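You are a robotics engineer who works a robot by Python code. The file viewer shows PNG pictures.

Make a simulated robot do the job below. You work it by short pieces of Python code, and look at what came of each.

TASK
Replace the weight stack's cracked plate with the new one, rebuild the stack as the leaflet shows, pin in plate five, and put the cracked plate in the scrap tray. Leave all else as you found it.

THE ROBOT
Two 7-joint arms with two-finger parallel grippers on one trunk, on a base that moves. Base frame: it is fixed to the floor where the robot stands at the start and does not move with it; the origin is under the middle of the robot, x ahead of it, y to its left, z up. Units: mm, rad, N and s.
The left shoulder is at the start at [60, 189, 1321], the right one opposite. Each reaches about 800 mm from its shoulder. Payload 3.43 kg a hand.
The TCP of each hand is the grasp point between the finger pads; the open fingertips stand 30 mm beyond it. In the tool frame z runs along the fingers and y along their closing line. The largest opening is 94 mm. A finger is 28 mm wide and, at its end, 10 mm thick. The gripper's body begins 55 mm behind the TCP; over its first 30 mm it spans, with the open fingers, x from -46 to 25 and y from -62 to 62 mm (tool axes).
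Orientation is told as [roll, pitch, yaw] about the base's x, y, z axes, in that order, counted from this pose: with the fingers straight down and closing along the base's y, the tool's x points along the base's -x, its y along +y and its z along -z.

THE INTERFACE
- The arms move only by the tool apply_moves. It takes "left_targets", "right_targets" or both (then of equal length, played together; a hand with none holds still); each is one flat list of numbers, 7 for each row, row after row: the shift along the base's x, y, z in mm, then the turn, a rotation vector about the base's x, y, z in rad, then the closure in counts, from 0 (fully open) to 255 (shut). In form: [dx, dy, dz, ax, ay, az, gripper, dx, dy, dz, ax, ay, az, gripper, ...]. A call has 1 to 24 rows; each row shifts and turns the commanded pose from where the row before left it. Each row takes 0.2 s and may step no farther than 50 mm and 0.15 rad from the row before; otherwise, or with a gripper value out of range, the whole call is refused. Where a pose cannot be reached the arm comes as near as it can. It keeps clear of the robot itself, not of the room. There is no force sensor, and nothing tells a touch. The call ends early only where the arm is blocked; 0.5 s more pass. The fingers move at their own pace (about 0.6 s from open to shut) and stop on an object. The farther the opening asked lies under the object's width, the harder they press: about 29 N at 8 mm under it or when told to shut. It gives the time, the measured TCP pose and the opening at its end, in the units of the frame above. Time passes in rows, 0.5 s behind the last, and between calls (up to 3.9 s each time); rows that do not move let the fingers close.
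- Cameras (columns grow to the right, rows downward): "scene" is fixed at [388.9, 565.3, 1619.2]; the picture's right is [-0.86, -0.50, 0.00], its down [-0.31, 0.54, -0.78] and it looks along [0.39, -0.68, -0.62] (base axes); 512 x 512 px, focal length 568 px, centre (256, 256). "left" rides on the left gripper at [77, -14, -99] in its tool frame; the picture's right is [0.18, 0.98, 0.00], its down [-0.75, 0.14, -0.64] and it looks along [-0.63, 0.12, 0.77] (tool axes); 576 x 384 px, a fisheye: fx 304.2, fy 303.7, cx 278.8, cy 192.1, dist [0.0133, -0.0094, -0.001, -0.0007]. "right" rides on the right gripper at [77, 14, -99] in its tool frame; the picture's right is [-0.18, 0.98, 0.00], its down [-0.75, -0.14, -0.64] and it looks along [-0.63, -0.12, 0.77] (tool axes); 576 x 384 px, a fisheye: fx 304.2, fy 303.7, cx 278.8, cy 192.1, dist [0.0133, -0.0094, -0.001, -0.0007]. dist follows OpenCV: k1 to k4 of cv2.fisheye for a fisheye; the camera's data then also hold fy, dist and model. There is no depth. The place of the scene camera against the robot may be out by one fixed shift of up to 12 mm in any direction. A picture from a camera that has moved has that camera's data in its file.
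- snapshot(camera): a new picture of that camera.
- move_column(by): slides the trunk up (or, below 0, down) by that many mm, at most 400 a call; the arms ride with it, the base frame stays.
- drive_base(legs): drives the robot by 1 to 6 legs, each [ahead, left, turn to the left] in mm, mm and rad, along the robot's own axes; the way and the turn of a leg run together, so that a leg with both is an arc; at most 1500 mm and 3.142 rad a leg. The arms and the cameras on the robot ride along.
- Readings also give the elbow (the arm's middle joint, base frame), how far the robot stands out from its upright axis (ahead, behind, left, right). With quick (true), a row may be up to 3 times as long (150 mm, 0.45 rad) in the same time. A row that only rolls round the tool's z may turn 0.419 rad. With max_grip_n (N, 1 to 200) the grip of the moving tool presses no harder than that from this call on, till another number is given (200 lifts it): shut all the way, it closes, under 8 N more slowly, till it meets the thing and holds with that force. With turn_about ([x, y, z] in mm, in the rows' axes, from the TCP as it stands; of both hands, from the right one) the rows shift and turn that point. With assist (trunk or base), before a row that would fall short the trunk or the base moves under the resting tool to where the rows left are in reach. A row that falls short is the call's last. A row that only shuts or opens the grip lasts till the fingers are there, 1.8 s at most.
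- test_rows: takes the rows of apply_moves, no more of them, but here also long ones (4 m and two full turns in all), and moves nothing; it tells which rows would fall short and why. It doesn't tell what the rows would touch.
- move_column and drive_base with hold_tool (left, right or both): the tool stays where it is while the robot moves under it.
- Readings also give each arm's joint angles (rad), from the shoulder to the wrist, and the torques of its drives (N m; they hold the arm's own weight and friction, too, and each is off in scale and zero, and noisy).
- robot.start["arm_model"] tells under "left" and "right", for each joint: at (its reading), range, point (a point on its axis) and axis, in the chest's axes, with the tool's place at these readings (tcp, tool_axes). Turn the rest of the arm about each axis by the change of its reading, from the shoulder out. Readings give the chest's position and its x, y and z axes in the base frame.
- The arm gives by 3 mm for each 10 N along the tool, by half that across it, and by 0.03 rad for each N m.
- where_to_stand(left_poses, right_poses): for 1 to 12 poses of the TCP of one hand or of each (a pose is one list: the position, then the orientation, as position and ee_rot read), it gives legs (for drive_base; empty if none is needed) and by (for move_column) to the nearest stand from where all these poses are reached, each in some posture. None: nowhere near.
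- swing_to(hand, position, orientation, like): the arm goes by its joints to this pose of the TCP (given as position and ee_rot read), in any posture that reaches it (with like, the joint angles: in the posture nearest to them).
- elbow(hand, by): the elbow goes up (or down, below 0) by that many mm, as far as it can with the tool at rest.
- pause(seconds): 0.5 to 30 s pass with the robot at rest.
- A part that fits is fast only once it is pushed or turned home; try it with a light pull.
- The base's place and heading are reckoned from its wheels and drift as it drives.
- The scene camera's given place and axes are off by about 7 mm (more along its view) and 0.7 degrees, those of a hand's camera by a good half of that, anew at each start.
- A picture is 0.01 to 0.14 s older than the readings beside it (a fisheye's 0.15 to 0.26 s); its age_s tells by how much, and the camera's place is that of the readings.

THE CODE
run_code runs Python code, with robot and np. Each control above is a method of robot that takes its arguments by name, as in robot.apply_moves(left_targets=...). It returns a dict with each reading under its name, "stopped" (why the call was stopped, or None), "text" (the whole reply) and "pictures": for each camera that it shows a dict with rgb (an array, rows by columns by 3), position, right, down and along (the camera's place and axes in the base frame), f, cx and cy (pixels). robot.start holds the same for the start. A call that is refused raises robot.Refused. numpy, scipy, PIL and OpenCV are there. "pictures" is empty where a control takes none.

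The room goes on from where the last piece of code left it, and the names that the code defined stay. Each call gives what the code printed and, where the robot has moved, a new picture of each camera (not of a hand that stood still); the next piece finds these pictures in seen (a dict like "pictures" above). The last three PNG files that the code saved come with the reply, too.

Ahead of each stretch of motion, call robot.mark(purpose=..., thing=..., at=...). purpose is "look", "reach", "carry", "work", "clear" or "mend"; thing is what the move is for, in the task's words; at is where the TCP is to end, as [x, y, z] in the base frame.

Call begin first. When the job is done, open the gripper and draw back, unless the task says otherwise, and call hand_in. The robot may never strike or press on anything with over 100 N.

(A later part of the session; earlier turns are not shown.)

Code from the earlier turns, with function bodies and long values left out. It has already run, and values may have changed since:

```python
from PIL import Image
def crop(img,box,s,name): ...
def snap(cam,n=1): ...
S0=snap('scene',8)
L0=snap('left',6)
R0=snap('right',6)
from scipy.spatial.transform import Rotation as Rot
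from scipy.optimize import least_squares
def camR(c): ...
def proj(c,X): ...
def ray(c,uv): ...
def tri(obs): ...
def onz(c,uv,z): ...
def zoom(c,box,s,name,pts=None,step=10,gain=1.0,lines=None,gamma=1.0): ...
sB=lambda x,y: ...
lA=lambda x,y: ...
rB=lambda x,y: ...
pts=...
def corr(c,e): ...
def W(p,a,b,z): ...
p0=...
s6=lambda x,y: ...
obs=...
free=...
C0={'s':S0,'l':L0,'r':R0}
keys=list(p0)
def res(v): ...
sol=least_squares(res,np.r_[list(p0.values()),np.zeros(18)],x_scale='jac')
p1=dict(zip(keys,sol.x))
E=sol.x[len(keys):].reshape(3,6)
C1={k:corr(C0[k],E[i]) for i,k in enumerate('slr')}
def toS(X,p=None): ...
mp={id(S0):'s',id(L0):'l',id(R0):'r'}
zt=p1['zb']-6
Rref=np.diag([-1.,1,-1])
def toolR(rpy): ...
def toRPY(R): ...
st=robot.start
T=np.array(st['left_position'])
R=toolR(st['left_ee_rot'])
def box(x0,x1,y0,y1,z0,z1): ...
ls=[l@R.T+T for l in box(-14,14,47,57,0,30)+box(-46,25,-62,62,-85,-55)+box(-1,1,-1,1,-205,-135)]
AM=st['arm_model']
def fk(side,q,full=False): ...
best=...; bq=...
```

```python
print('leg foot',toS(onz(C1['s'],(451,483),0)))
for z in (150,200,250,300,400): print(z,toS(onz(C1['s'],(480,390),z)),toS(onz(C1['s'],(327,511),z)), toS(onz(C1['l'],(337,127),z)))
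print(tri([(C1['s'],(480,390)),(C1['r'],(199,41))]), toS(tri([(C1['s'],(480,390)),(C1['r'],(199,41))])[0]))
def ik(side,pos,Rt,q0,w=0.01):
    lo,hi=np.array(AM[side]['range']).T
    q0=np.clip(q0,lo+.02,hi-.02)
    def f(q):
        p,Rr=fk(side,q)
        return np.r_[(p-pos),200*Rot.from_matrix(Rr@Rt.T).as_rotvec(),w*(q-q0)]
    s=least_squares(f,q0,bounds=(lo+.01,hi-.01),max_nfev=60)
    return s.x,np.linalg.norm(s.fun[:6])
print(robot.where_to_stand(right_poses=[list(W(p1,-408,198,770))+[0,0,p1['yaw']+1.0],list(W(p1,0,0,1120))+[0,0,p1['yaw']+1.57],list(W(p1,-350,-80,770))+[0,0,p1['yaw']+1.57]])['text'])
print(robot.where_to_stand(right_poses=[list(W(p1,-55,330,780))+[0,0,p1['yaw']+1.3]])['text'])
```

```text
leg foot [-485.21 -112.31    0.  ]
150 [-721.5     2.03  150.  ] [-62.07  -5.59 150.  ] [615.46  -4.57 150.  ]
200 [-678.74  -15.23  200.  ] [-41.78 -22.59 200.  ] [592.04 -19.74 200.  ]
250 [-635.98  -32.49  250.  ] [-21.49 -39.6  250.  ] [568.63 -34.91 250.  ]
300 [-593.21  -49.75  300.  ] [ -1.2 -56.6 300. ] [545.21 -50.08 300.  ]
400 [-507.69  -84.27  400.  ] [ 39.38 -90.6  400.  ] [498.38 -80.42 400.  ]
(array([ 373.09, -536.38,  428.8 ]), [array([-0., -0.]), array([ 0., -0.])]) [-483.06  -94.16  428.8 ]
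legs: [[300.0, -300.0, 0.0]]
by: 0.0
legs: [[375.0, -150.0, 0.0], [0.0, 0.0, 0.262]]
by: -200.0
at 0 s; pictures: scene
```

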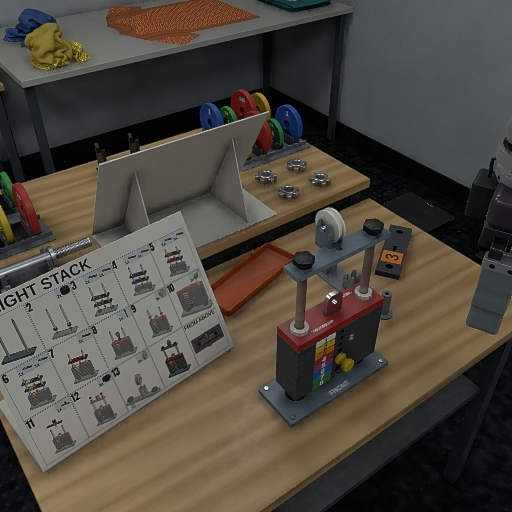

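```python
robot.mark(purpose="reach",thing="weight stack",at=[635,-184,1260])
r=robot.drive_base(legs=[[247.8,-42.3,-0.408]])
print(r['text'])
last=r
```

```text
clock: 2.5
left_position: [639.5, -183.6, 1259.7]
left_ee_rot: [0.002, 0.0, -0.407]
left_grip_width: 94.0
left_joint angles: [-0.316, 0.284, 0.068, 1.902, 0.0, 0.888, 0.316]
left_joint torques: [-0.81, -10.28, -7.65, -4.69, 0.0, -0.12, 0.06]
left_elbow: [463.2, -29.9, 1610.3]
right_position: [417.2, -465.4, 1305.1]
right_ee_rot: [0.001, 0.004, -0.406]
right_grip_width: 94.1
right_joint angles: [0.312, -0.066, 0.059, 2.187, 0.0, 0.962, -0.312]
right_joint torques: [0.87, -6.05, -6.71, -5.25, 0.1, 0.06, -0.05]
right_elbow: [231.4, -305.3, 1637.7]
trunk travel left (down, up): [-893.0, 97.0]
robot x, y, heading: [235.7, -92.2, -0.407]
stands out: [457.0, 241.0, 271.0, 333.0]
chest position: [236.9, -93.6, 1321.9]
chest axes: [[0.9182, -0.3962, -0.0015], [0.3962, 0.9182, 0.0006], [0.0011, -0.0012, 1.0]]
at 2 s; pictures: scene, right, left
```

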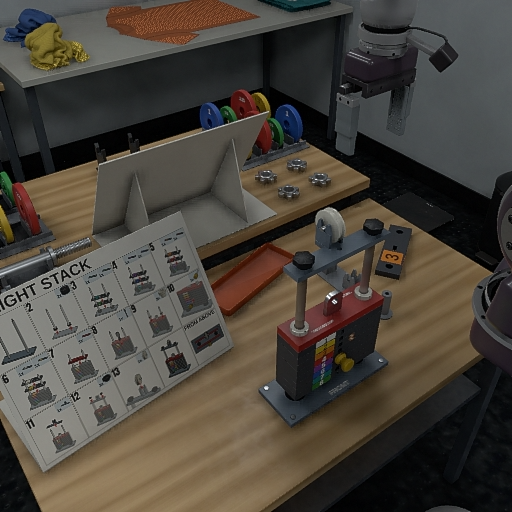

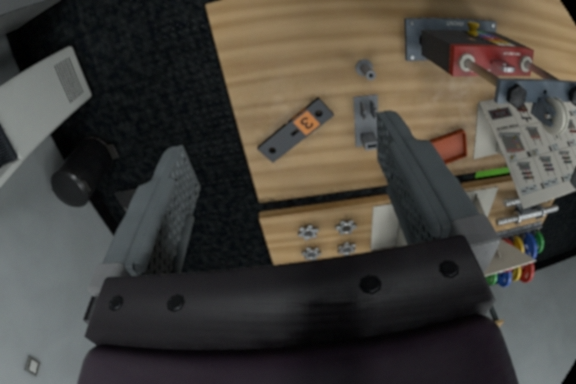

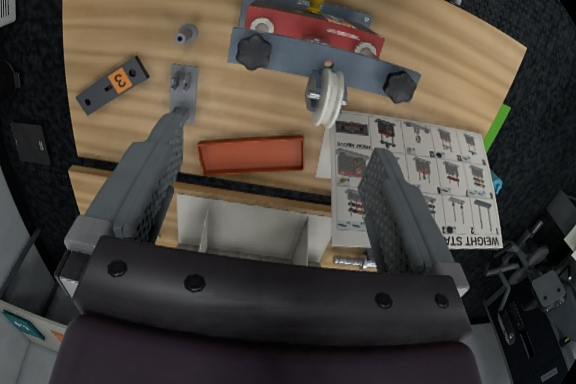

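```python
S1=snap('scene',8); L1=snap('left',6); R1=snap('right',6)
st1=last
T=np.array(last['left_position']);R=toolR(last['left_ee_rot'])
ls=[l@R.T+T for l in box(-14,14,47,57,0,30)+box(-14,14,-57,-47,0,30)+box(-46,25,-62,62,-85,-55)]
zoom(corr(S1,E[0]),(320,0,470,165),7,'a.png',step=20,gain=1.6,lines=ls,pts=[R@np.array([77,-14,-99])+T,R@np.array([0,0,-135])+T])
zoom(L1,(215,0,435,140),6,'b.png',step=20,gain=1.4)
zoom(R1,(240,0,576,200),4.5,'c.png',step=20,gain=1.2)
```

```text
at 2 s; pictures: a.png, b.png, c.png
```

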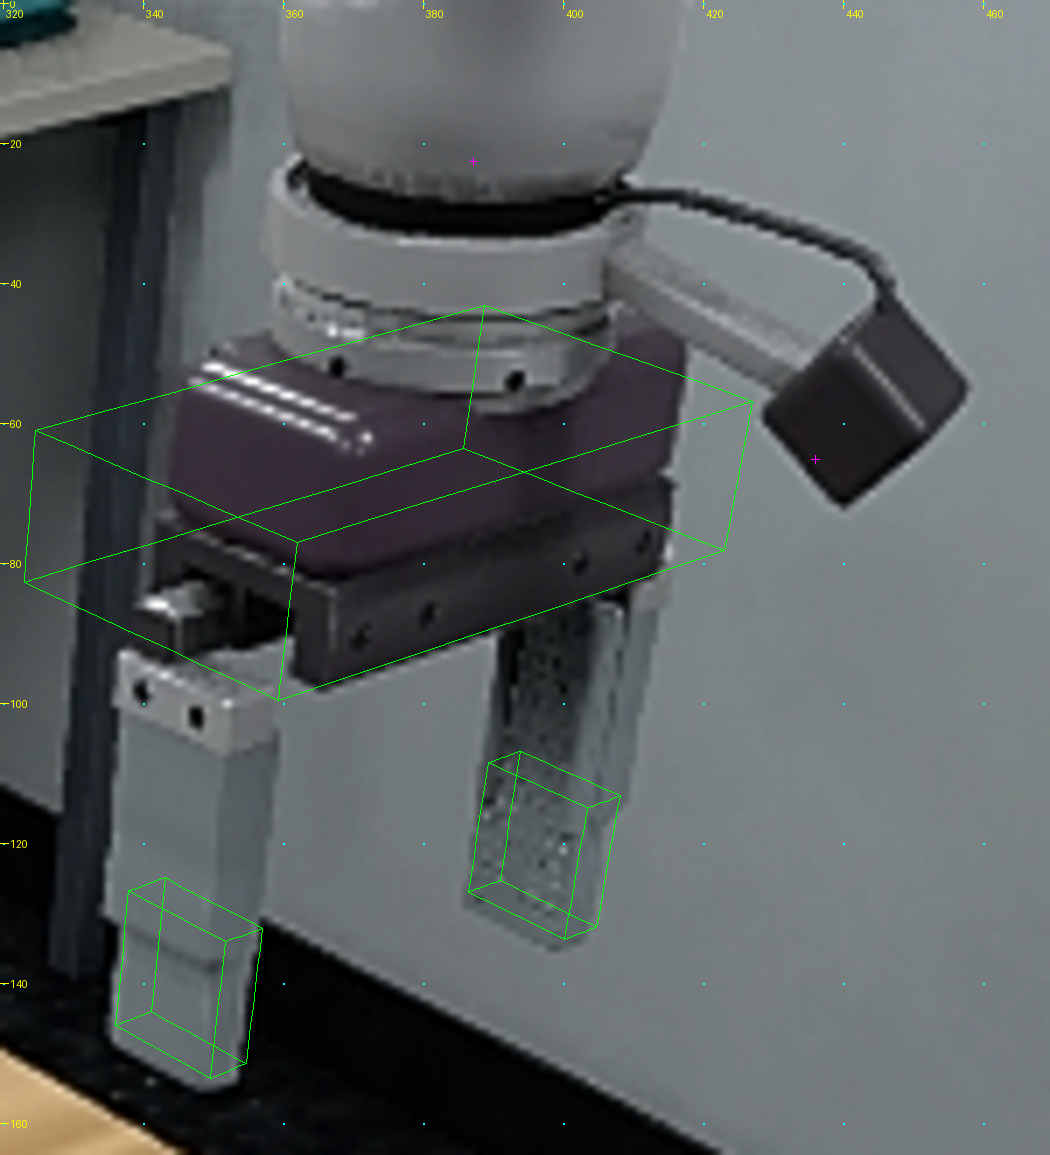

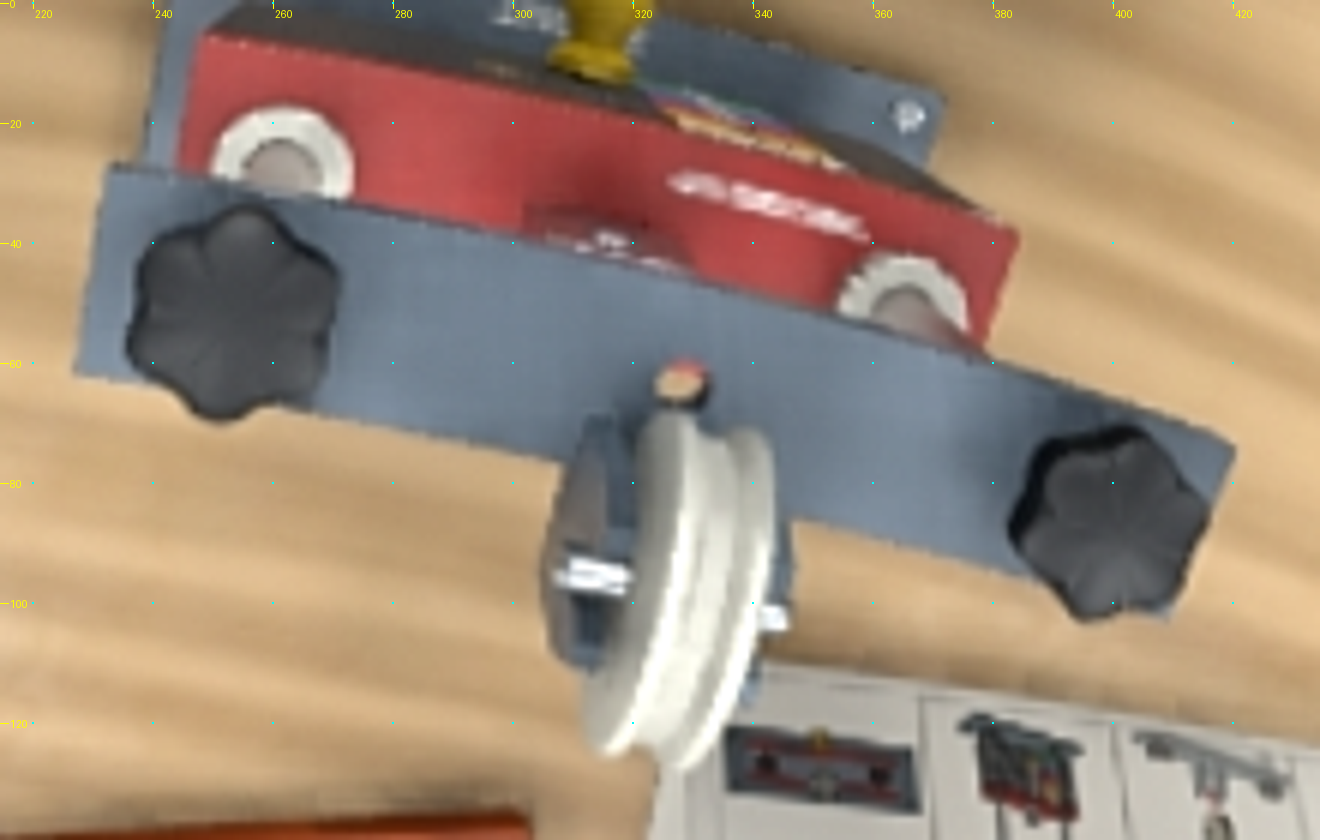

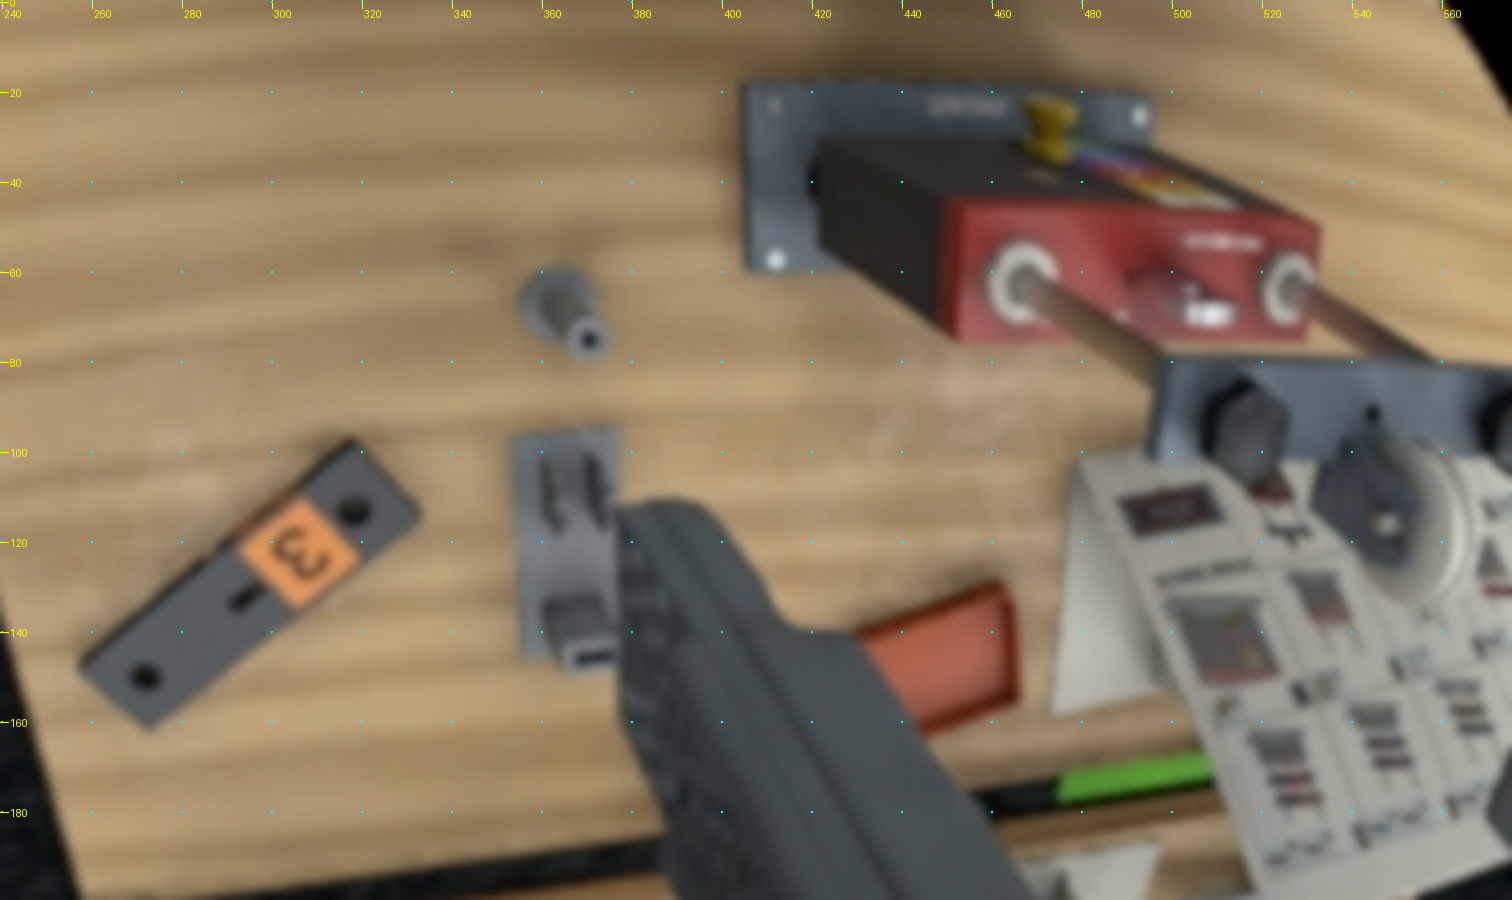

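```python
Z=lambda box,s:(lambda x,y:(x/s+box[0]-.5,y/s+box[1]-.5))
l1=Z((215,0),6); r1=Z((240,0),4.5)
VIEWS={'s':(S0,'s',-1),'l':(L0,'l',0),'r':(R0,'r',0),'l1':(L1,'l',1),'r1':(R1,'r',1)}
OBS=[(f,list(o)) for f,o in obs]
def add(f,*o): OBS.append((f,list(o)))
add(lambda p:W(p,-p['CL'],-p['CW'],p['zc']),('l1',l1(107,168)),('r1',r1(1171,358)))
add(lambda p:W(p,-p['CL'],p['CW'],p['zc']),('l1',l1(73,374)),('r1',r1(1158,462)))
add(lambda p:W(p,p['CL'],-p['CW'],p['zc']),('l1',l1(1237,449)))
add(lambda p:W(p,p['CL'],p['CW'],p['zc']),('l1',l1(1170,622)))
add(lambda p:W(p,-p['L'],-p['Wd'],p['zt']),('l1',l1(197,38)),('r1',r1(963,205)))
add(lambda p:W(p,p['L'],-p['Wd'],p['zt']),('l1',l1(1021,232)),('r1',r1(1322,226)))
add(lambda p:W(p,-p['L'],p['Wd'],p['zt']),('r1',r1(958,343)))
add(lambda p:W(p,p['L'],p['Wd'],p['zt']),('r1',r1(1307,340)))
add(lambda p:W(p,-p['rs'],0,p['zk']),('l1',l1(232,318)))
add(lambda p:W(p,p['rs'],0,p['zk']),('l1',l1(1117,531)))
add(lambda p:W(p,-p['rs'],0,p['zcol']),('l1',l1(283,177)),('r1',r1(1024,283)))
add(lambda p:W(p,p['boL'],-p['boW'],p['zbo']),('l1',l1(908,116)),('r1',r1(1140,116)))
add(lambda p:W(p,-p['boL'],p['boW'],p['zbo']),('r1',r1(776,260)))
add(lambda p:W(p,p['BL'],-p['BW'],p['zb']),('l1',l1(946,97)),('r1',r1(1156,97)))
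add(lambda p:W(p,-p['BL'],-p['BW'],p['zb']),('r1',r1(744,85)))
add(lambda p:W(p,-p['BL'],p['BW'],p['zb']),('r1',r1(746,271)))
add(lambda p:W(p,-p['L'],-p['Wd'],p['zbot']),('r1',r1(819,139)))
add(lambda p:W(p,p['pha'],p['phb'],p['phz']),('s',sB(735,517)),('l',lA(290,208)),('r',rB(559,290)),('r1',r1(590,340)))
add(lambda p:W(p,p['n1a'],p['n1b'],p['nz']),('s',sB(747,380)),('l',lA(166,226)),('r',rB(336,349)),('r1',r1(354,512)))
add(lambda p:W(p,p['n2a'],p['n2b'],p['nz']),('s',sB(799,208)),('l',lA(32,250)),('r1',r1(146,677)))
PP={k:float(v) for k,v in p1.items()}; PP.update(pha=-227,phb=60,phz=792,n1a=-346,n1b=157,n2a=-470,n2b=240,nz=750)
EE={'s':E[0],'l':E[1],'r':E[2]}
PRI=[lambda p:(p['L']-100)/.3,lambda p:(p['rs']-75)/.3]
def viewcam(name,EE,ep,dv=None):
    c,cid,epoch=VIEWS[name]
    e=EE[cid]+(dv if dv is not None else 0)
    c=corr(c,e)
    if epoch==0:
        Rz=Rot.from_rotvec([0,0,ep[2]]).as_matrix()
        c['position']=Rz@c['position']+[ep[0],ep[1],0]
        for k in('right','down','along'): c[k]=Rz@c[k]
    return c
EP=np.zeros(3); DV={}
def BA(verbose=True):
    global PP,EE,EP,DV,CC
    keys=list(PP); vn=[k for k in VIEWS if VIEWS[k][1]!='s']
    def unpack(v):
        p=dict(zip(keys,v)); n=len(keys)
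        ee={k:v[n+6*i:n+6*i+6] for i,k in enumerate('slr')}; ep=v[n+18:n+21]
        dv={k:v[n+21+6*i:n+27+6*i] for i,k in enumerate(vn)}
        return p,ee,ep,dv
    def res(v,show=False):
        p,ee,ep,dv=unpack(v)
        C={k:viewcam(k,ee,ep,dv.get(k)) for k in VIEWS}
        by={k:([],[]) for k in VIEWS}
        for f,o in OBS:
            X=f(p)
            for k,uv in o: by[k][0].append(X); by[k][1].append(uv)
        r=[]
        for k,(X,U) in by.items():
            if X:
                d=proj(C[k],X)-np.array(U); r+=list(d.ravel()/0.5)
                if show: print(k,len(X),'rms',np.sqrt((d**2).mean()).round(2),'worst',np.abs(d).max().round(1),toS(X[int(np.abs(d).max(1).argmax())],p).round(0))
        r+=list(ee['s']/[7,7,8,.007,.007,.007])
        for k in 'lr': r+=list(ee[k]/[2.3,2.3,2.3,.004,.004,.004])
        r+=list(ep/[4,4,.006])
        for k in vn: r+=list(dv[k]/[.5,.5,.5,.0015,.0015,.0015])
        r+=[f(p) for f in PRI]
        return np.array(r)
    v0=np.r_[[PP[k] for k in keys],EE['s'],EE['l'],EE['r'],EP,np.concatenate([DV.get(k,np.zeros(6)) for k in vn])]
    s=least_squares(res,v0,x_scale='jac',loss='soft_l1',f_scale=2,max_nfev=25)
    PP,EE,EP,DV=unpack(s.x); PP={k:float(v) for k,v in PP.items()}
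    CC={k:viewcam(k,EE,EP,DV.get(k)) for k in VIEWS}
    if verbose:
        res(s.x,True)
        sd=np.sqrt(np.diag(np.linalg.pinv(s.jac.T@s.jac)))
        print({k:(round(PP[k],4 if k=='yaw' else 1),round(float(sd[i]),4 if k=='yaw' else 1)) for i,k in enumerate(keys)})
        for k in 'slr': print(k,EE[k]*[1,1,1,57.3,57.3,57.3])
        print('ep',EP*[1,1,57.3])
BA()
print('robot',toS(last['chest position'],PP))
for n,o in {'leaf TR':[('s',(181,212)),('l1',(331,247))],'pinknob':[('s',s6(557,994)),('r1',r1(1050,103))],'axleL':[('s',s6(410,168)),('l1',l1(786,620))]}.items():
    X,r=tri([(CC[k],uv) for k,uv in o]); print(n,toS(X,PP),r)
```

```text
s 21 rms 0.27 worst 0.7 [-125.  -50.  746.]
l 17 rms 0.61 worst 1.4 [100. -28. 917.]
r 13 rms 0.55 worst 1.2 [-100.   28.  917.]
l1 11 rms 0.26 worst 0.7 [-100.  -28.  917.]
r1 16 rms 0.38 worst 1.1 [-125.   50.  746.]
{'x': (652.7, 2.2), 'y': (-134.7, 1.9), 'yaw': (-0.4178, 0.0033), 'L': (100.0, 0.3), 'Wd': (28.4, 0.3), 'zt': (917.3, 2.5), 'BL': (124.9, 0.6), 'BW': (49.8, 0.4), 'zb': (745.5, 3.0), 'boL': (113.3, 0.5), 'boW': (40.1, 0.4), 'zbo': (750.6, 3.0), 'rs': (75.1, 0.2), 'zk': (1075.1, 2.2), 'CL': (100.2, 0.4), 'CW': (17.9, 0.2), 'zc': (1058.4, 2.2), 'zcol': (927.2, 2.5), 'zbot': (774.8, 3.0), 'pha': (-226.6, 1.0), 'phb': (60.3, 1.1), 'phz': (795.9, 3.3), 'n1a': (-344.7, 1.6), 'n1b': (156.8, 1.7), 'n2a': (-471.0, 2.2), 'n2b': (239.0, 2.2), 'nz': (750.4, 3.9)}
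s [-12.27  -8.5   11.38   0.    -0.13  -0.24]
l [ 1.02 -3.15 -1.54 -0.24 -0.12  0.31]
r [-0.68  1.96  0.99 -0.15 -0.07 -0.18]
ep [ 3.98  1.21 -0.46]
robot [-131.14 -396.73 1321.9 ]
leaf TR [ 111.79  322.91 1001.89] [array([-0.9, -1.6]), array([ 0., -2.])]
pinknob [  0.89 -55.38 825.97] [array([0.5, 0.4]), array([0.2, 0.5])]
axleL [  17.58   23.47 1094.39] [array([-0.5, -0.4]), array([-0.2, -1. ])]
at 2 s; pictures: none, as the robot has not moved
```

```python
FR=dict(x=PP['x'],y=PP['y'],yaw=PP['yaw'])
def P3(a,b,z): return W(FR,a,b,z)
def V3(a,b,z): return W(FR,a,b,z)-W(FR,0,0,0)
def F3(X): return toS(X,FR)
def FV(v): return F3(np.array(v)+P3(0,0,0))
D=np.radians
def ori(zt,xt):
    z=V3(*zt);z/=np.linalg.norm(z);x=V3(*xt);x-=z*(x@z);x/=np.linalg.norm(x)
    return np.c_[x,np.cross(z,x),z]
def Rz(t): return Rot.from_rotvec([0,0,D(t)]).as_matrix()
def fwd(t,yaw=0): t=D(t); return Rz(yaw)@ori((0,np.sin(t),-np.cos(t)),(0,-np.cos(t),-np.sin(t)))
def endL(be,yaw=0): t=D(be); return Rz(yaw)@ori((-np.sin(t),0,-np.cos(t)),(-np.cos(t),0,np.sin(t)))
def G(w): return float(np.clip(255*(1-w/94.),0,255))
CMD={s:[np.array(last[s+'_position']),Rot.from_euler('z',-0.407).as_matrix()@Rref,0.] for s in('left','right')}
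def plan(side,wps,step=45,astep=.13,n=None,smooth=True):
    p,R,g=CMD[side]; Ps=[p];Rs=[R];Gs=[g];cost=[0]
    for w in wps:
        pp=P3(*w[0]) if w[0] is not None else Ps[-1]; RR=w[1] if len(w)>1 and w[1] is not None else Rs[-1]; gg=w[2] if len(w)>2 and w[2] is not None else Gs[-1]
        stp=w[3] if len(w)>3 else step
        c=max(np.linalg.norm(pp-Ps[-1])/stp,Rot.from_matrix(RR@Rs[-1].T).magnitude()/astep,1.0)
        Ps.append(pp);Rs.append(RR);Gs.append(gg);cost.append(cost[-1]+np.ceil(c-1e-6))
    N=int(cost[-1]); 
    if n: N=max(N,n)
    from scipy.spatial.transform import Slerp
    t=np.linspace(0,cost[-1],N+1)
    P=np.array([np.interp(t,cost,np.array(Ps)[:,i]) for i in range(3)]).T
    RR=Slerp(cost,Rot.from_matrix(np.array(Rs)))(t).as_matrix(); GG=np.interp(t,cost,Gs)
    return [(P[i],RR[i],GG[i]) for i in range(N+1)]
def rows(pl):
    out=[]
    for a,b in zip(pl[:-1],pl[1:]):
        out.append(list(b[0]-a[0])+list(Rot.from_matrix(b[1]@a[1].T).as_rotvec())+[float(b[2])])
    return out
def show(r):
    for s in('left','right'):
        p=np.array(r[s+'_position']);R=toolR(r[s+'_ee_rot'])
        print(s,'at',F3(p).round(1),'err',FV(p-CMD[s][0]).round(1),'rot err deg',np.degrees(FV(Rot.from_matrix(R@CMD[s][1].T).as_rotvec())).round(2),'w',r[s+'_grip_width'],'q',r[s+'_joint angles'],'tq',r[s+'_joint torques'],'elbow',F3(r[s+'_elbow']).round(0))
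    print('t',r['clock'],'stopped',r['stopped'],'chest',F3(r['chest position']).round(1))
def play(pls,test=False,quiet=False,**kw):
    global last
    rs={s:rows(pl) for s,pl in pls.items()}; N=len(next(iter(rs.values())))
    if test:
        k=-(-N//24)
        for s,pl in pls.items():
            sub=pl[::k]+([pl[-1]] if (len(pl)-1)%k else [])
            print(s,N,robot.test_rows(**{s+'_targets':[float(x) for r in rows(sub) for x in r]})['text'])
        return
    for i in range(0,N,24):
        j=min(N,i+24)
        r=robot.apply_moves(**{s+'_targets':[float(x) for q in rs[s][i:j] for x in q] for s in rs},**kw)
        last=r
        for s in pls: CMD[s]=list(pls[s][j])
        if r['stopped']:
            print('STOPPED',r['text']); break
    if not quiet: show(r)
    return r
def go(L=None,R=None,test=False,step=45,astep=.13,quiet=False,**kw):
    w={s:x for s,x in(('left',L),('right',R)) if x}
    n=max(len(plan(s,x,step,astep))-1 for s,x in w.items())
    return play({s:plan(s,x,step,astep,n) for s,x in w.items()},test,quiet,**kw)
Lw=[((130,-10,1230),fwd(8)),((250,70,1050),fwd(20)),((280,120,935),fwd(25))]
Rw=[((-200,-130,1080),fwd(20),G(80)),((-20,-140,900),fwd(40),G(60))]
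go(Lw,Rw,test=True)
```

```text
left 14 every row is in reach
right 14 right hand would fall short: row 6, 7, 8, 9, 10, 11, 12, 13, 14 (row 6: the arm would meet the robot's body; short by 20.0 mm and 0.017 rad; the last pose is in reach with the trunk moved by -750.0 mm; with assist the robot looks for a place from which the rows are in reach)
at 2 s; pictures: scene
```

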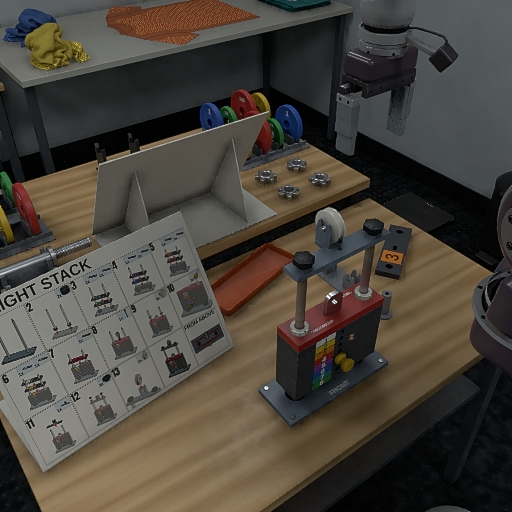

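```python
def tp(side,wps,short=True):
    p,R,g=CMD[side]; pl=[(p,R,g)]+[(P3(*w[0]),w[1],g) for w in wps]
    t=robot.test_rows(**{side+'_targets':[float(x) for r in rows(pl) for x in r]})['text']
    return t[:260] if short else t
for t,yw in[(20,0),(30,0),(30,30),(40,40),(30,-30)]:
    print(t,yw,tp('right',[((-250,-90,1050),fwd(10,yw)),((-150,-110,900),fwd(t,yw)),((0,-110,850),fwd(t,yw)),((0,-60,840),fwd(t,yw))]))
def sideR(yw,el):
    zt=np.array([np.cos(D(yw))*np.cos(D(el)),np.sin(D(yw))*np.cos(D(el)),-np.sin(D(el))])
    return zt
for yw,el in[(20,10),(30,10),(40,10)]:
    zt=sideR(yw,el)
    for xt in[(0,-1,0),(0,1,0)]:
        Rr=ori(zt,xt)
        print('side',yw,el,xt,tp('right',[((-300,-90,1050),fwd(10)),((-150,-110,900),Rr),((-20,-110,830),Rr),((-20,-60,830),Rr)]))
for t,yw in[(20,0),(30,0),(40,0)]:
    print('L',t,yw,tp('left',[((200,-20,1200),fwd(0,yw)),((200,-80,900),fwd(t,yw)),((0,-110,850),fwd(t,yw)),((0,-60,840),fwd(t,yw))]))
```

```text
20 0 every row is in reach
30 0 right hand would fall short: row 2, 3, 4 (row 2: joint 3, 7 at its end (1 is at the shoulder); short by 80.0 mm and 0.157 rad; another posture of the arm reaches the last pose; with assist the robot looks for a place from which the rows are in reach)
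30 30 right hand would fall short: row 2, 3, 4 (row 2: joint 2 at its end (1 is at the shoulder); short by 155.0 mm and 0.297 rad; another posture of the arm reaches the last pose; with assist the robot looks for a place from which the rows are in reach)
40 40 right hand would fall short: row 2, 3, 4 (row 2: joint 3, 7 at its end (1 is at the shoulder); short by 114.0 mm and 0.332 rad; another posture of the arm reaches the last pose; with assist the robot looks for a place from which the rows are in reach)
30 -30 right hand would fall short: row 2, 3, 4 (row 2: the arm would meet the robot's body; short by 7.0 mm and 0.017 rad; another posture of the arm reaches the last pose; with assist the robot looks for a place from which the rows are in reach)
side 20 10 (0, -1, 0) every row is in reach
side 20 10 (0, 1, 0) right hand would fall short: row 2, 3, 4 (row 2: the arm would meet the robot's body; short by 170.0 mm and 2.251 rad; another posture of the arm reaches the last pose; with assist the robot looks for a place from which the rows are in reach)
side 30 10 (0, -1, 0) right hand would fall short: row 3 (row 3: the arm would meet the robot's body; short by 25.0 mm and 0.0 rad; another posture of the arm reaches the last pose; with assist the robot looks for a place from which the rows are in reach)
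side 30 10 (0, 1, 0) right hand would fall short: row 2, 3, 4 (row 2: the arm would meet the robot's body; short by 168.0 mm and 2.129 rad; the last pose is in reach with the trunk moved by -50.0 mm; with assist the robot looks for a place from which the rows are in reach)
side 40 10 (0, -1, 0) right hand would fall short: row 3, 4 (row 3: the arm would meet the robot's body; short by 86.0 mm and 0.0 rad; the last pose is in reach with the trunk moved by -50.0 mm; with assist the robot looks for a place from which the rows are in reach)
side 40 10 (0, 1, 0) right hand would fall short: row 2, 3, 4 (row 2: the arm would meet the robot's body; short by 166.0 mm and 2.042 rad; the last pose is in reach with the trunk moved by -150.0 mm; with assist the robot looks for a place from which the rows are in reach)
L 20 0 left hand would fall short: row 3, 4 (row 3: joint 3, 7 at its end (1 is at the shoulder); short by 200.0 mm and 0.017 rad; another posture of the arm reaches the last pose; with assist the robot looks for a place from which the rows are in reach)
L 30 0 left hand would fall short: row 2, 3, 4 (row 2: joint 3, 7 at its end (1 is at the shoulder); short by 41.0 mm and 0.07 rad; another posture of the arm reaches the last pose; with assist the robot looks for a place from which the rows are in reach)
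L 40 0 left hand would fall short: row 2, 3, 4 (row 2: joint 3, 7 at its end (1 is at the shoulder); short by 72.0 mm and 0.175 rad; another posture of the arm reaches the last pose; with assist the robot looks for a place from which the rows are in reach)
at 2 s; pictures: scene
```

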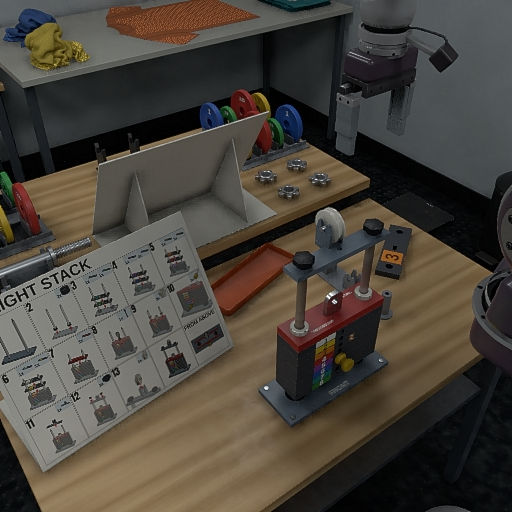

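```python
def chest(r=None,dz=0):
    r=r or last
    return np.array(r['chest position'])+[0,0,dz],np.array(r['chest axes']).T
def ikw(side,abz,Rw,q0,dz=0,w=.5):
    c,Rc=chest(dz=dz)
    return ik(side,Rc.T@(P3(*abz)-c),Rc.T@Rw,np.array(q0,float),w)
def sols(side,abz,Rw,dz=0):
    out=[]
    for q5 in(-2,0,2):
      for q6 in(.6,-1.2):
        for q7 in(-2,0,2):
            q,e=ikw(side,abz,Rw,[0,.7,.2,1.5,q5,q6,q7],dz)
            if e<.5 and not any(np.abs(q[4:]-o[4:]).max()<.6 for o in out): out.append(q)
    return out
for nm,abz,Rr in[('stack low',(50,0,880),endL(65)),('stack high',(50,0,1110),endL(65)),('park1',(290,-95,765),endL(65)),('park2',(290,-10,765),endL(65)),('park front',(50,-100,765),endL(65)),('new',(-366,171,770),endL(60,33))]:
    for dz in(-200,-280): print(nm,dz,sols('left',abz,Rr,dz))
print()
for nm,abz,Rr in[('pin20',(0,-55,840),fwd(20)),('pin30',(0,-55,840),fwd(30)),('pin45',(0,-55,840),fwd(45)),('pin30 out',(0,-115,840),fwd(30)),('side',(-20,-60,830),ori(sideR(20,10),(0,-1,0))),('knob',(-75,0,1090),fwd(0)),('stem',(0,0,960),fwd(0)),('stem up',(0,0,1130),fwd(0)),('holder',(-228,240,920),fwd(25))]:
    for dz in(0,-200): print(nm,dz,sols('right',abz,Rr,dz))
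```

```text
stack low -200 [array([ 0.47,  0.94,  0.37,  1.61, -2.13, -1.24, -2.94])]
stack low -280 [array([ 0.47,  0.73,  0.32,  1.76, -2.16, -1.31, -2.83])]
stack high -200 [array([ 0.47,  0.42,  0.17,  1.85, -2.21, -1.52, -2.53])]
stack high -280 [array([ 0.47,  0.32,  0.08,  1.79, -2.2 , -1.67, -2.33])]
park1 -200 [array([ 1.03,  1.62,  0.04,  0.93, -2.66, -1.62, -2.88])]
park1 -280 [array([ 1.03,  1.33,  0.1 ,  1.17, -2.66, -1.6 , -2.88])]
park2 -200 []
park2 -280 [array([ 0.89,  1.53, -0.02,  0.86, -2.53, -1.76, -2.69])]
park front -200 [array([ 0.62,  0.78,  1.45,  0.74, -2.26, -1.24, -2.99]), array([ 0.62,  1.29,  0.33,  1.69, -2.13, -1.04,  2.98])]
park front -280 [array([ 0.62,  0.46,  1.35,  1.15, -2.26, -1.24, -2.99]), array([ 0.62,  1.16,  0.08,  2.06, -2.14, -1.04,  2.99])]
new -200 [array([-0.6 ,  1.51,  0.26,  0.73, -0.8 , -0.5 , -2.62]), array([-0.6 ,  1.5 ,  0.29,  0.7 ,  2.34,  0.5 ,  0.53])]
new -280 [array([-0.6 ,  1.12,  0.6 ,  0.71, -0.9 , -0.45, -2.51]), array([-0.6 ,  1.18,  0.39,  0.91,  2.33,  0.49,  0.53]), array([-0.6 ,  1.09,  1.02,  0.09,  1.76,  0.36,  1.16])]

pin20 0 [array([-0.98,  1.14,  0.98,  0.69, -1.15,  0.32,  2.09]), array([-0.98,  1.55, -0.03,  1.51,  1.27, -0.3 , -0.3 ]), array([-0.98,  1.16,  0.88,  0.8 ,  1.88, -0.3 , -0.93])]
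pin20 -200 [array([-0.98,  0.55,  0.74,  1.45, -0.98,  0.35,  1.91]), array([-0.98,  0.97, -0.07,  1.97,  1.81, -0.3 , -0.86])]
pin30 0 [array([-1.05,  1.13,  1.13,  0.54, -1.45,  0.46,  2.43]), array([-1.05,  1.54,  0.08,  1.47,  1.15, -0.5 , -0.1 ])]
pin30 -200 [array([-1.05,  0.41,  1.06,  1.26, -1.29,  0.47,  2.25]), array([-1.05,  0.94,  0.03,  1.98,  1.4 , -0.46, -0.39])]
pin45 0 [array([-1.16,  1.27,  1.  ,  0.64, -1.74,  0.72,  2.82]), array([-1.16,  1.59,  0.16,  1.37,  1.18, -0.78, -0.02])]
pin45 -200 [array([-1.16,  0.43,  1.17,  1.21, -1.61,  0.71,  2.65]), array([-1.16,  0.95,  0.17,  1.93,  1.25, -0.75, -0.12])]
pin30 out 0 [array([-1.2 ,  1.06,  1.22,  0.59, -1.45,  0.49,  2.6 ]), array([-1.2 ,  1.51,  0.12,  1.55,  1.16, -0.54,  0.06])]
pin30 out -200 [array([-1.2 ,  0.32,  1.13,  1.33, -1.27,  0.51,  2.4 ]), array([-1.2 ,  0.91,  0.06,  2.07,  1.41, -0.5 , -0.22])]
side 0 [array([-0.47,  1.9 ,  0.41,  1.  , -0.72, -1.52,  1.4 ])]
side -200 [array([-0.47,  1.05,  0.73,  1.67, -0.73, -1.63,  1.3 ])]
knob 0 [array([-0.62,  0.67,  0.29,  1.65, -0.  ,  0.53,  0.63])]
knob -200 []
stem 0 [array([-0.75,  1.12,  0.25,  1.28, -0.  ,  0.49,  0.76])]
stem -200 [array([-0.75,  0.69,  0.16,  1.48, -0.  ,  0.82,  0.76])]
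stem up 0 [array([-0.75,  0.73,  0.18,  1.48, -0.  ,  0.75,  0.76])]
stem up -200 []
holder 0 [array([-0.17,  1.47,  0.04,  1.03, -0.45,  0.18,  0.61]), array([-0.17,  1.54, -0.09,  1.12,  2.66, -0.17, -2.5 ])]
holder -200 [array([-0.17,  0.91,  0.12,  1.31, -0.21,  0.37,  0.37])]
at 2 s; pictures: none, as the robot has not moved
```

```python
def endR(be,yaw=0): t=D(be); return Rz(yaw)@ori((np.sin(t),0,-np.cos(t)),(np.cos(t),0,np.sin(t)))
def armpts(side,q,dz):
    c,Rc=chest(dz=dz); P=fk(side,q,True)[2]
    return np.array([F3(Rc@p+c) for p in P[[2,3,5]]]).round(0).tolist()
for dz in(-300,-380):
  print('--- dz',dz)
  for nm,abz,Rr in[('stack low',(50,0,880),endL(65)),('stack high',(50,0,1110),endL(65)),('park1',(290,-95,765),endL(65)),('park1y',(290,-60,765),endL(65,30)),('park2',(290,-10,765),endL(65)),('park front',(50,-100,765),endL(65)),('new',(-366,171,770),endL(60,33)),('new up',(-366,171,1100),endL(60,33))]:
    q,e=ikw('left',abz,Rr,[0,.9,.2,1.4,-1.8,-1.2,-2.6],dz); print('L',nm,q,round(e,1),armpts('left',q,dz))
  for nm,abz,Rr in[('stack low',(-50,0,880),endR(65)),('stack high',(-50,0,1110),endR(65)),('park1',(-320,-100,765),endR(65)),('park2',(-320,-15,765),endR(65)),('park3',(-420,65,765),endR(65)),('park front',(-50,-100,765),endR(65))]:
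    q,e=ikw('right',abz,Rr,[0,.9,.2,1.4,1.8,-1.2,2.6],dz); print('R',nm,q,round(e,1),sols('right',abz,Rr,dz))
```

```text
--- dz -300
L stack low [ 0.47  0.67  0.32  1.77 -2.17 -1.33 -2.8 ] 0.0 [[104.0, -252.0, 1147.0], [174.0, -118.0, 1205.0], [236.0, 0.0, 967.0]]
L stack high [ 0.47  0.3   0.06  1.77 -2.2  -1.7  -2.28] 0.0 [[80.0, -299.0, 1174.0], [121.0, -220.0, 1310.0], [236.0, 0.0, 1197.0]]
L park1 [ 1.03  1.24  0.17  1.18 -2.66 -1.62 -2.87] 0.0 [[188.0, -264.0, 1073.0], [328.0, -182.0, 1064.0], [476.0, -95.0, 852.0]]
L park1y [ 1.11  1.1   0.28  1.39 -2.27 -1.36 -2.83] 0.0 [[186.0, -279.0, 1095.0], [333.0, -209.0, 1091.0], [451.0, -153.0, 852.0]]
L park2 [ 0.89  1.44  0.04  0.89 -2.53 -1.76 -2.69] 0.0 [[182.0, -242.0, 1043.0], [309.0, -142.0, 1022.0], [476.0, -10.0, 852.0]]
L park front [ 0.62  0.41  1.29  1.26 -2.26 -1.24 -2.99] 0.0 [[97.0, -288.0, 1168.0], [187.0, -166.0, 1112.0], [236.0, -100.0, 852.0]]
L new [-0.6   1.19  0.23  1.08 -0.78 -0.51 -2.64] 0.0 [[-23.0, -217.0, 1081.0], [-113.0, -82.0, 1070.0], [-217.0, 74.0, 873.0]]
L new up [-0.6   0.74 -0.1   1.23 -2.2  -0.44 -1.11] 0.0 [[-0.0, -251.0, 1140.0], [-68.0, -150.0, 1247.0], [-217.0, 74.0, 1203.0]]
R stack low [-0.29  1.33 -0.21  0.98  2.85 -2.    2.99] 473.2 [array([-0.23,  0.48,  0.56,  1.78, -1.49, -1.08, -2.79])]
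R stack high [-0.28  0.74 -0.22  1.22  2.85 -2.    2.99] 478.0 [array([-0.23,  0.16,  0.12,  1.89, -1.82, -1.14, -2.06])]
R park1 [ 0.78  0.74  1.65  0.04  2.85 -2.    2.99] 306.5 [array([ 0.68,  0.42,  1.28,  1.26, -2.3 , -1.25, -2.99])]
R park2 [ 0.45  0.94  1.25  0.04  2.85 -2.    2.99] 334.8 [array([ 0.54,  0.97,  0.39,  1.62, -2.16, -1.22, -2.99])]
R park3 [ 0.46  1.68 -0.22  0.68  2.85 -2.    2.99] 306.7 [array([ 0.63,  1.29,  0.12,  1.15, -2.31, -1.51, -2.67])]
R park front [-0.15  0.89  1.32  0.04  2.85 -2.    2.99] 485.8 [array([-0.33,  0.18,  1.58,  1.24, -1.3 , -1.09, -2.99]), array([-0.33,  0.81,  0.6 ,  1.96, -1.14, -1.22,  2.91])]
--- dz -380
L stack low [ 0.47  0.5   0.24  1.84 -2.2  -1.44 -2.64] 0.0 [[94.0, -272.0, 1082.0], [155.0, -155.0, 1176.0], [236.0, 0.0, 967.0]]
L stack high [ 0.47  0.27 -0.03  1.62 -2.15 -1.85 -2.06] 0.0 [[78.0, -302.0, 1095.0], [111.0, -239.0, 1241.0], [236.0, 0.0, 1197.0]]
L park1 [ 1.03  1.03  0.17  1.32 -2.66 -1.69 -2.84] 0.0 [[176.0, -271.0, 1024.0], [314.0, -190.0, 1050.0], [476.0, -95.0, 852.0]]
L park1y [ 1.11  0.88  0.26  1.53 -2.29 -1.42 -2.76] 0.0 [[169.0, -287.0, 1043.0], [313.0, -219.0, 1077.0], [451.0, -153.0, 852.0]]
L park2 [ 0.89  1.21  0.06  1.05 -2.53 -1.8  -2.66] 0.0 [[175.0, -248.0, 998.0], [302.0, -147.0, 1011.0], [476.0, -10.0, 852.0]]
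L park front [ 0.62  0.36  0.87  1.74 -2.26 -1.24 -2.99] 0.0 [[92.0, -295.0, 1091.0], [187.0, -166.0, 1112.0], [236.0, -100.0, 852.0]]
L new [-0.6   0.99  0.22  1.21 -0.91 -0.45 -2.5 ] 0.0 [[-15.0, -230.0, 1030.0], [-104.0, -96.0, 1053.0], [-217.0, 74.0, 873.0]]
L new up [-0.6   0.75 -0.15  0.98 -2.54 -0.65 -0.72] 0.0 [[-1.0, -249.0, 1058.0], [-67.0, -151.0, 1169.0], [-217.0, 74.0, 1203.0]]
R stack low [-0.28  1.1  -0.21  1.13  2.85 -2.    2.99] 473.5 [array([-0.23,  0.33,  0.41,  1.9 , -1.59, -1.08, -2.58])]
R stack high [-0.29  0.6  -0.22  1.18  2.85 -2.    2.99] 484.0 [array([-0.23,  0.14,  0.01,  1.76, -1.93, -1.22, -1.78])]
R park1 [ 0.8   0.26  1.65  0.5   2.85 -2.    2.99] 305.6 [array([ 0.68,  0.37,  0.86,  1.73, -2.3 , -1.25, -2.99])]
R park2 [ 0.45  0.58  1.33  0.3   2.85 -2.    2.99] 334.7 [array([ 0.54,  0.74,  0.34,  1.78, -2.19, -1.29, -2.89])]
R park3 [ 0.46  1.44 -0.22  0.92  2.85 -2.    2.99] 306.7 [array([ 0.63,  1.07,  0.12,  1.29, -2.31, -1.56, -2.62])]
R park front [-0.12  0.42  1.61  0.12  2.85 -2.    2.99] 485.4 [array([-0.33,  0.1 ,  1.17,  1.73, -1.3 , -1.09, -2.99]), array([-0.33,  0.73,  0.22,  2.34, -1.17, -1.19,  2.99])]
at 2 s; pictures: none, as the robot has not moved
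```

```python
Lw=[((130,-10,1230),fwd(8)),((250,70,1050),fwd(20)),((270,120,935),fwd(25))]
Rw=[((-90,20,1200),fwd(0),G(62))]
robot.mark(purpose="look",thing="leaflet",at=list(P3(270,120,935)))
go(Lw,Rw)
L2=snap('left',6);R2=snap('right',6);S2=snap('scene',4)
Image.fromarray(L2['rgb']).rotate(180).crop((0,130,576,384)).resize((576*3,254*3),Image.LANCZOS).save('a.png')
zoom(R2,(170,0,420,180),5,'b.png',step=20,gain=1.3)
```

```text
left at [270.4 119.7 937. ] err [ 0.4 -0.3  2. ] rot err deg [0.19 0.16 0.  ] w 94.0 q [0.501, 0.897, 0.918, 0.84, 1.115, 0.229, -1.576] tq [-0.45, -14.55, -8.97, -3.71, 0.07, -0.03, 0.06] elbow [ 193. -103. 1346.]
right at [ -88.8   16.9 1201.5] err [ 1.2 -3.1  1.5] rot err deg [-0.23  0.06 -0.01] w 62.1 q [-0.567, 0.492, 0.134, 1.7, -0.002, 0.81, 0.578] tq [0.43, -13.49, -9.37, -5.08, 0.05, 0.09, 0.02] elbow [-211. -171. 1570.]
t 6.9 stopped None chest [-129.  -395.8 1319.3]
at 7 s; pictures: scene, right, left, a.png, b.png
```

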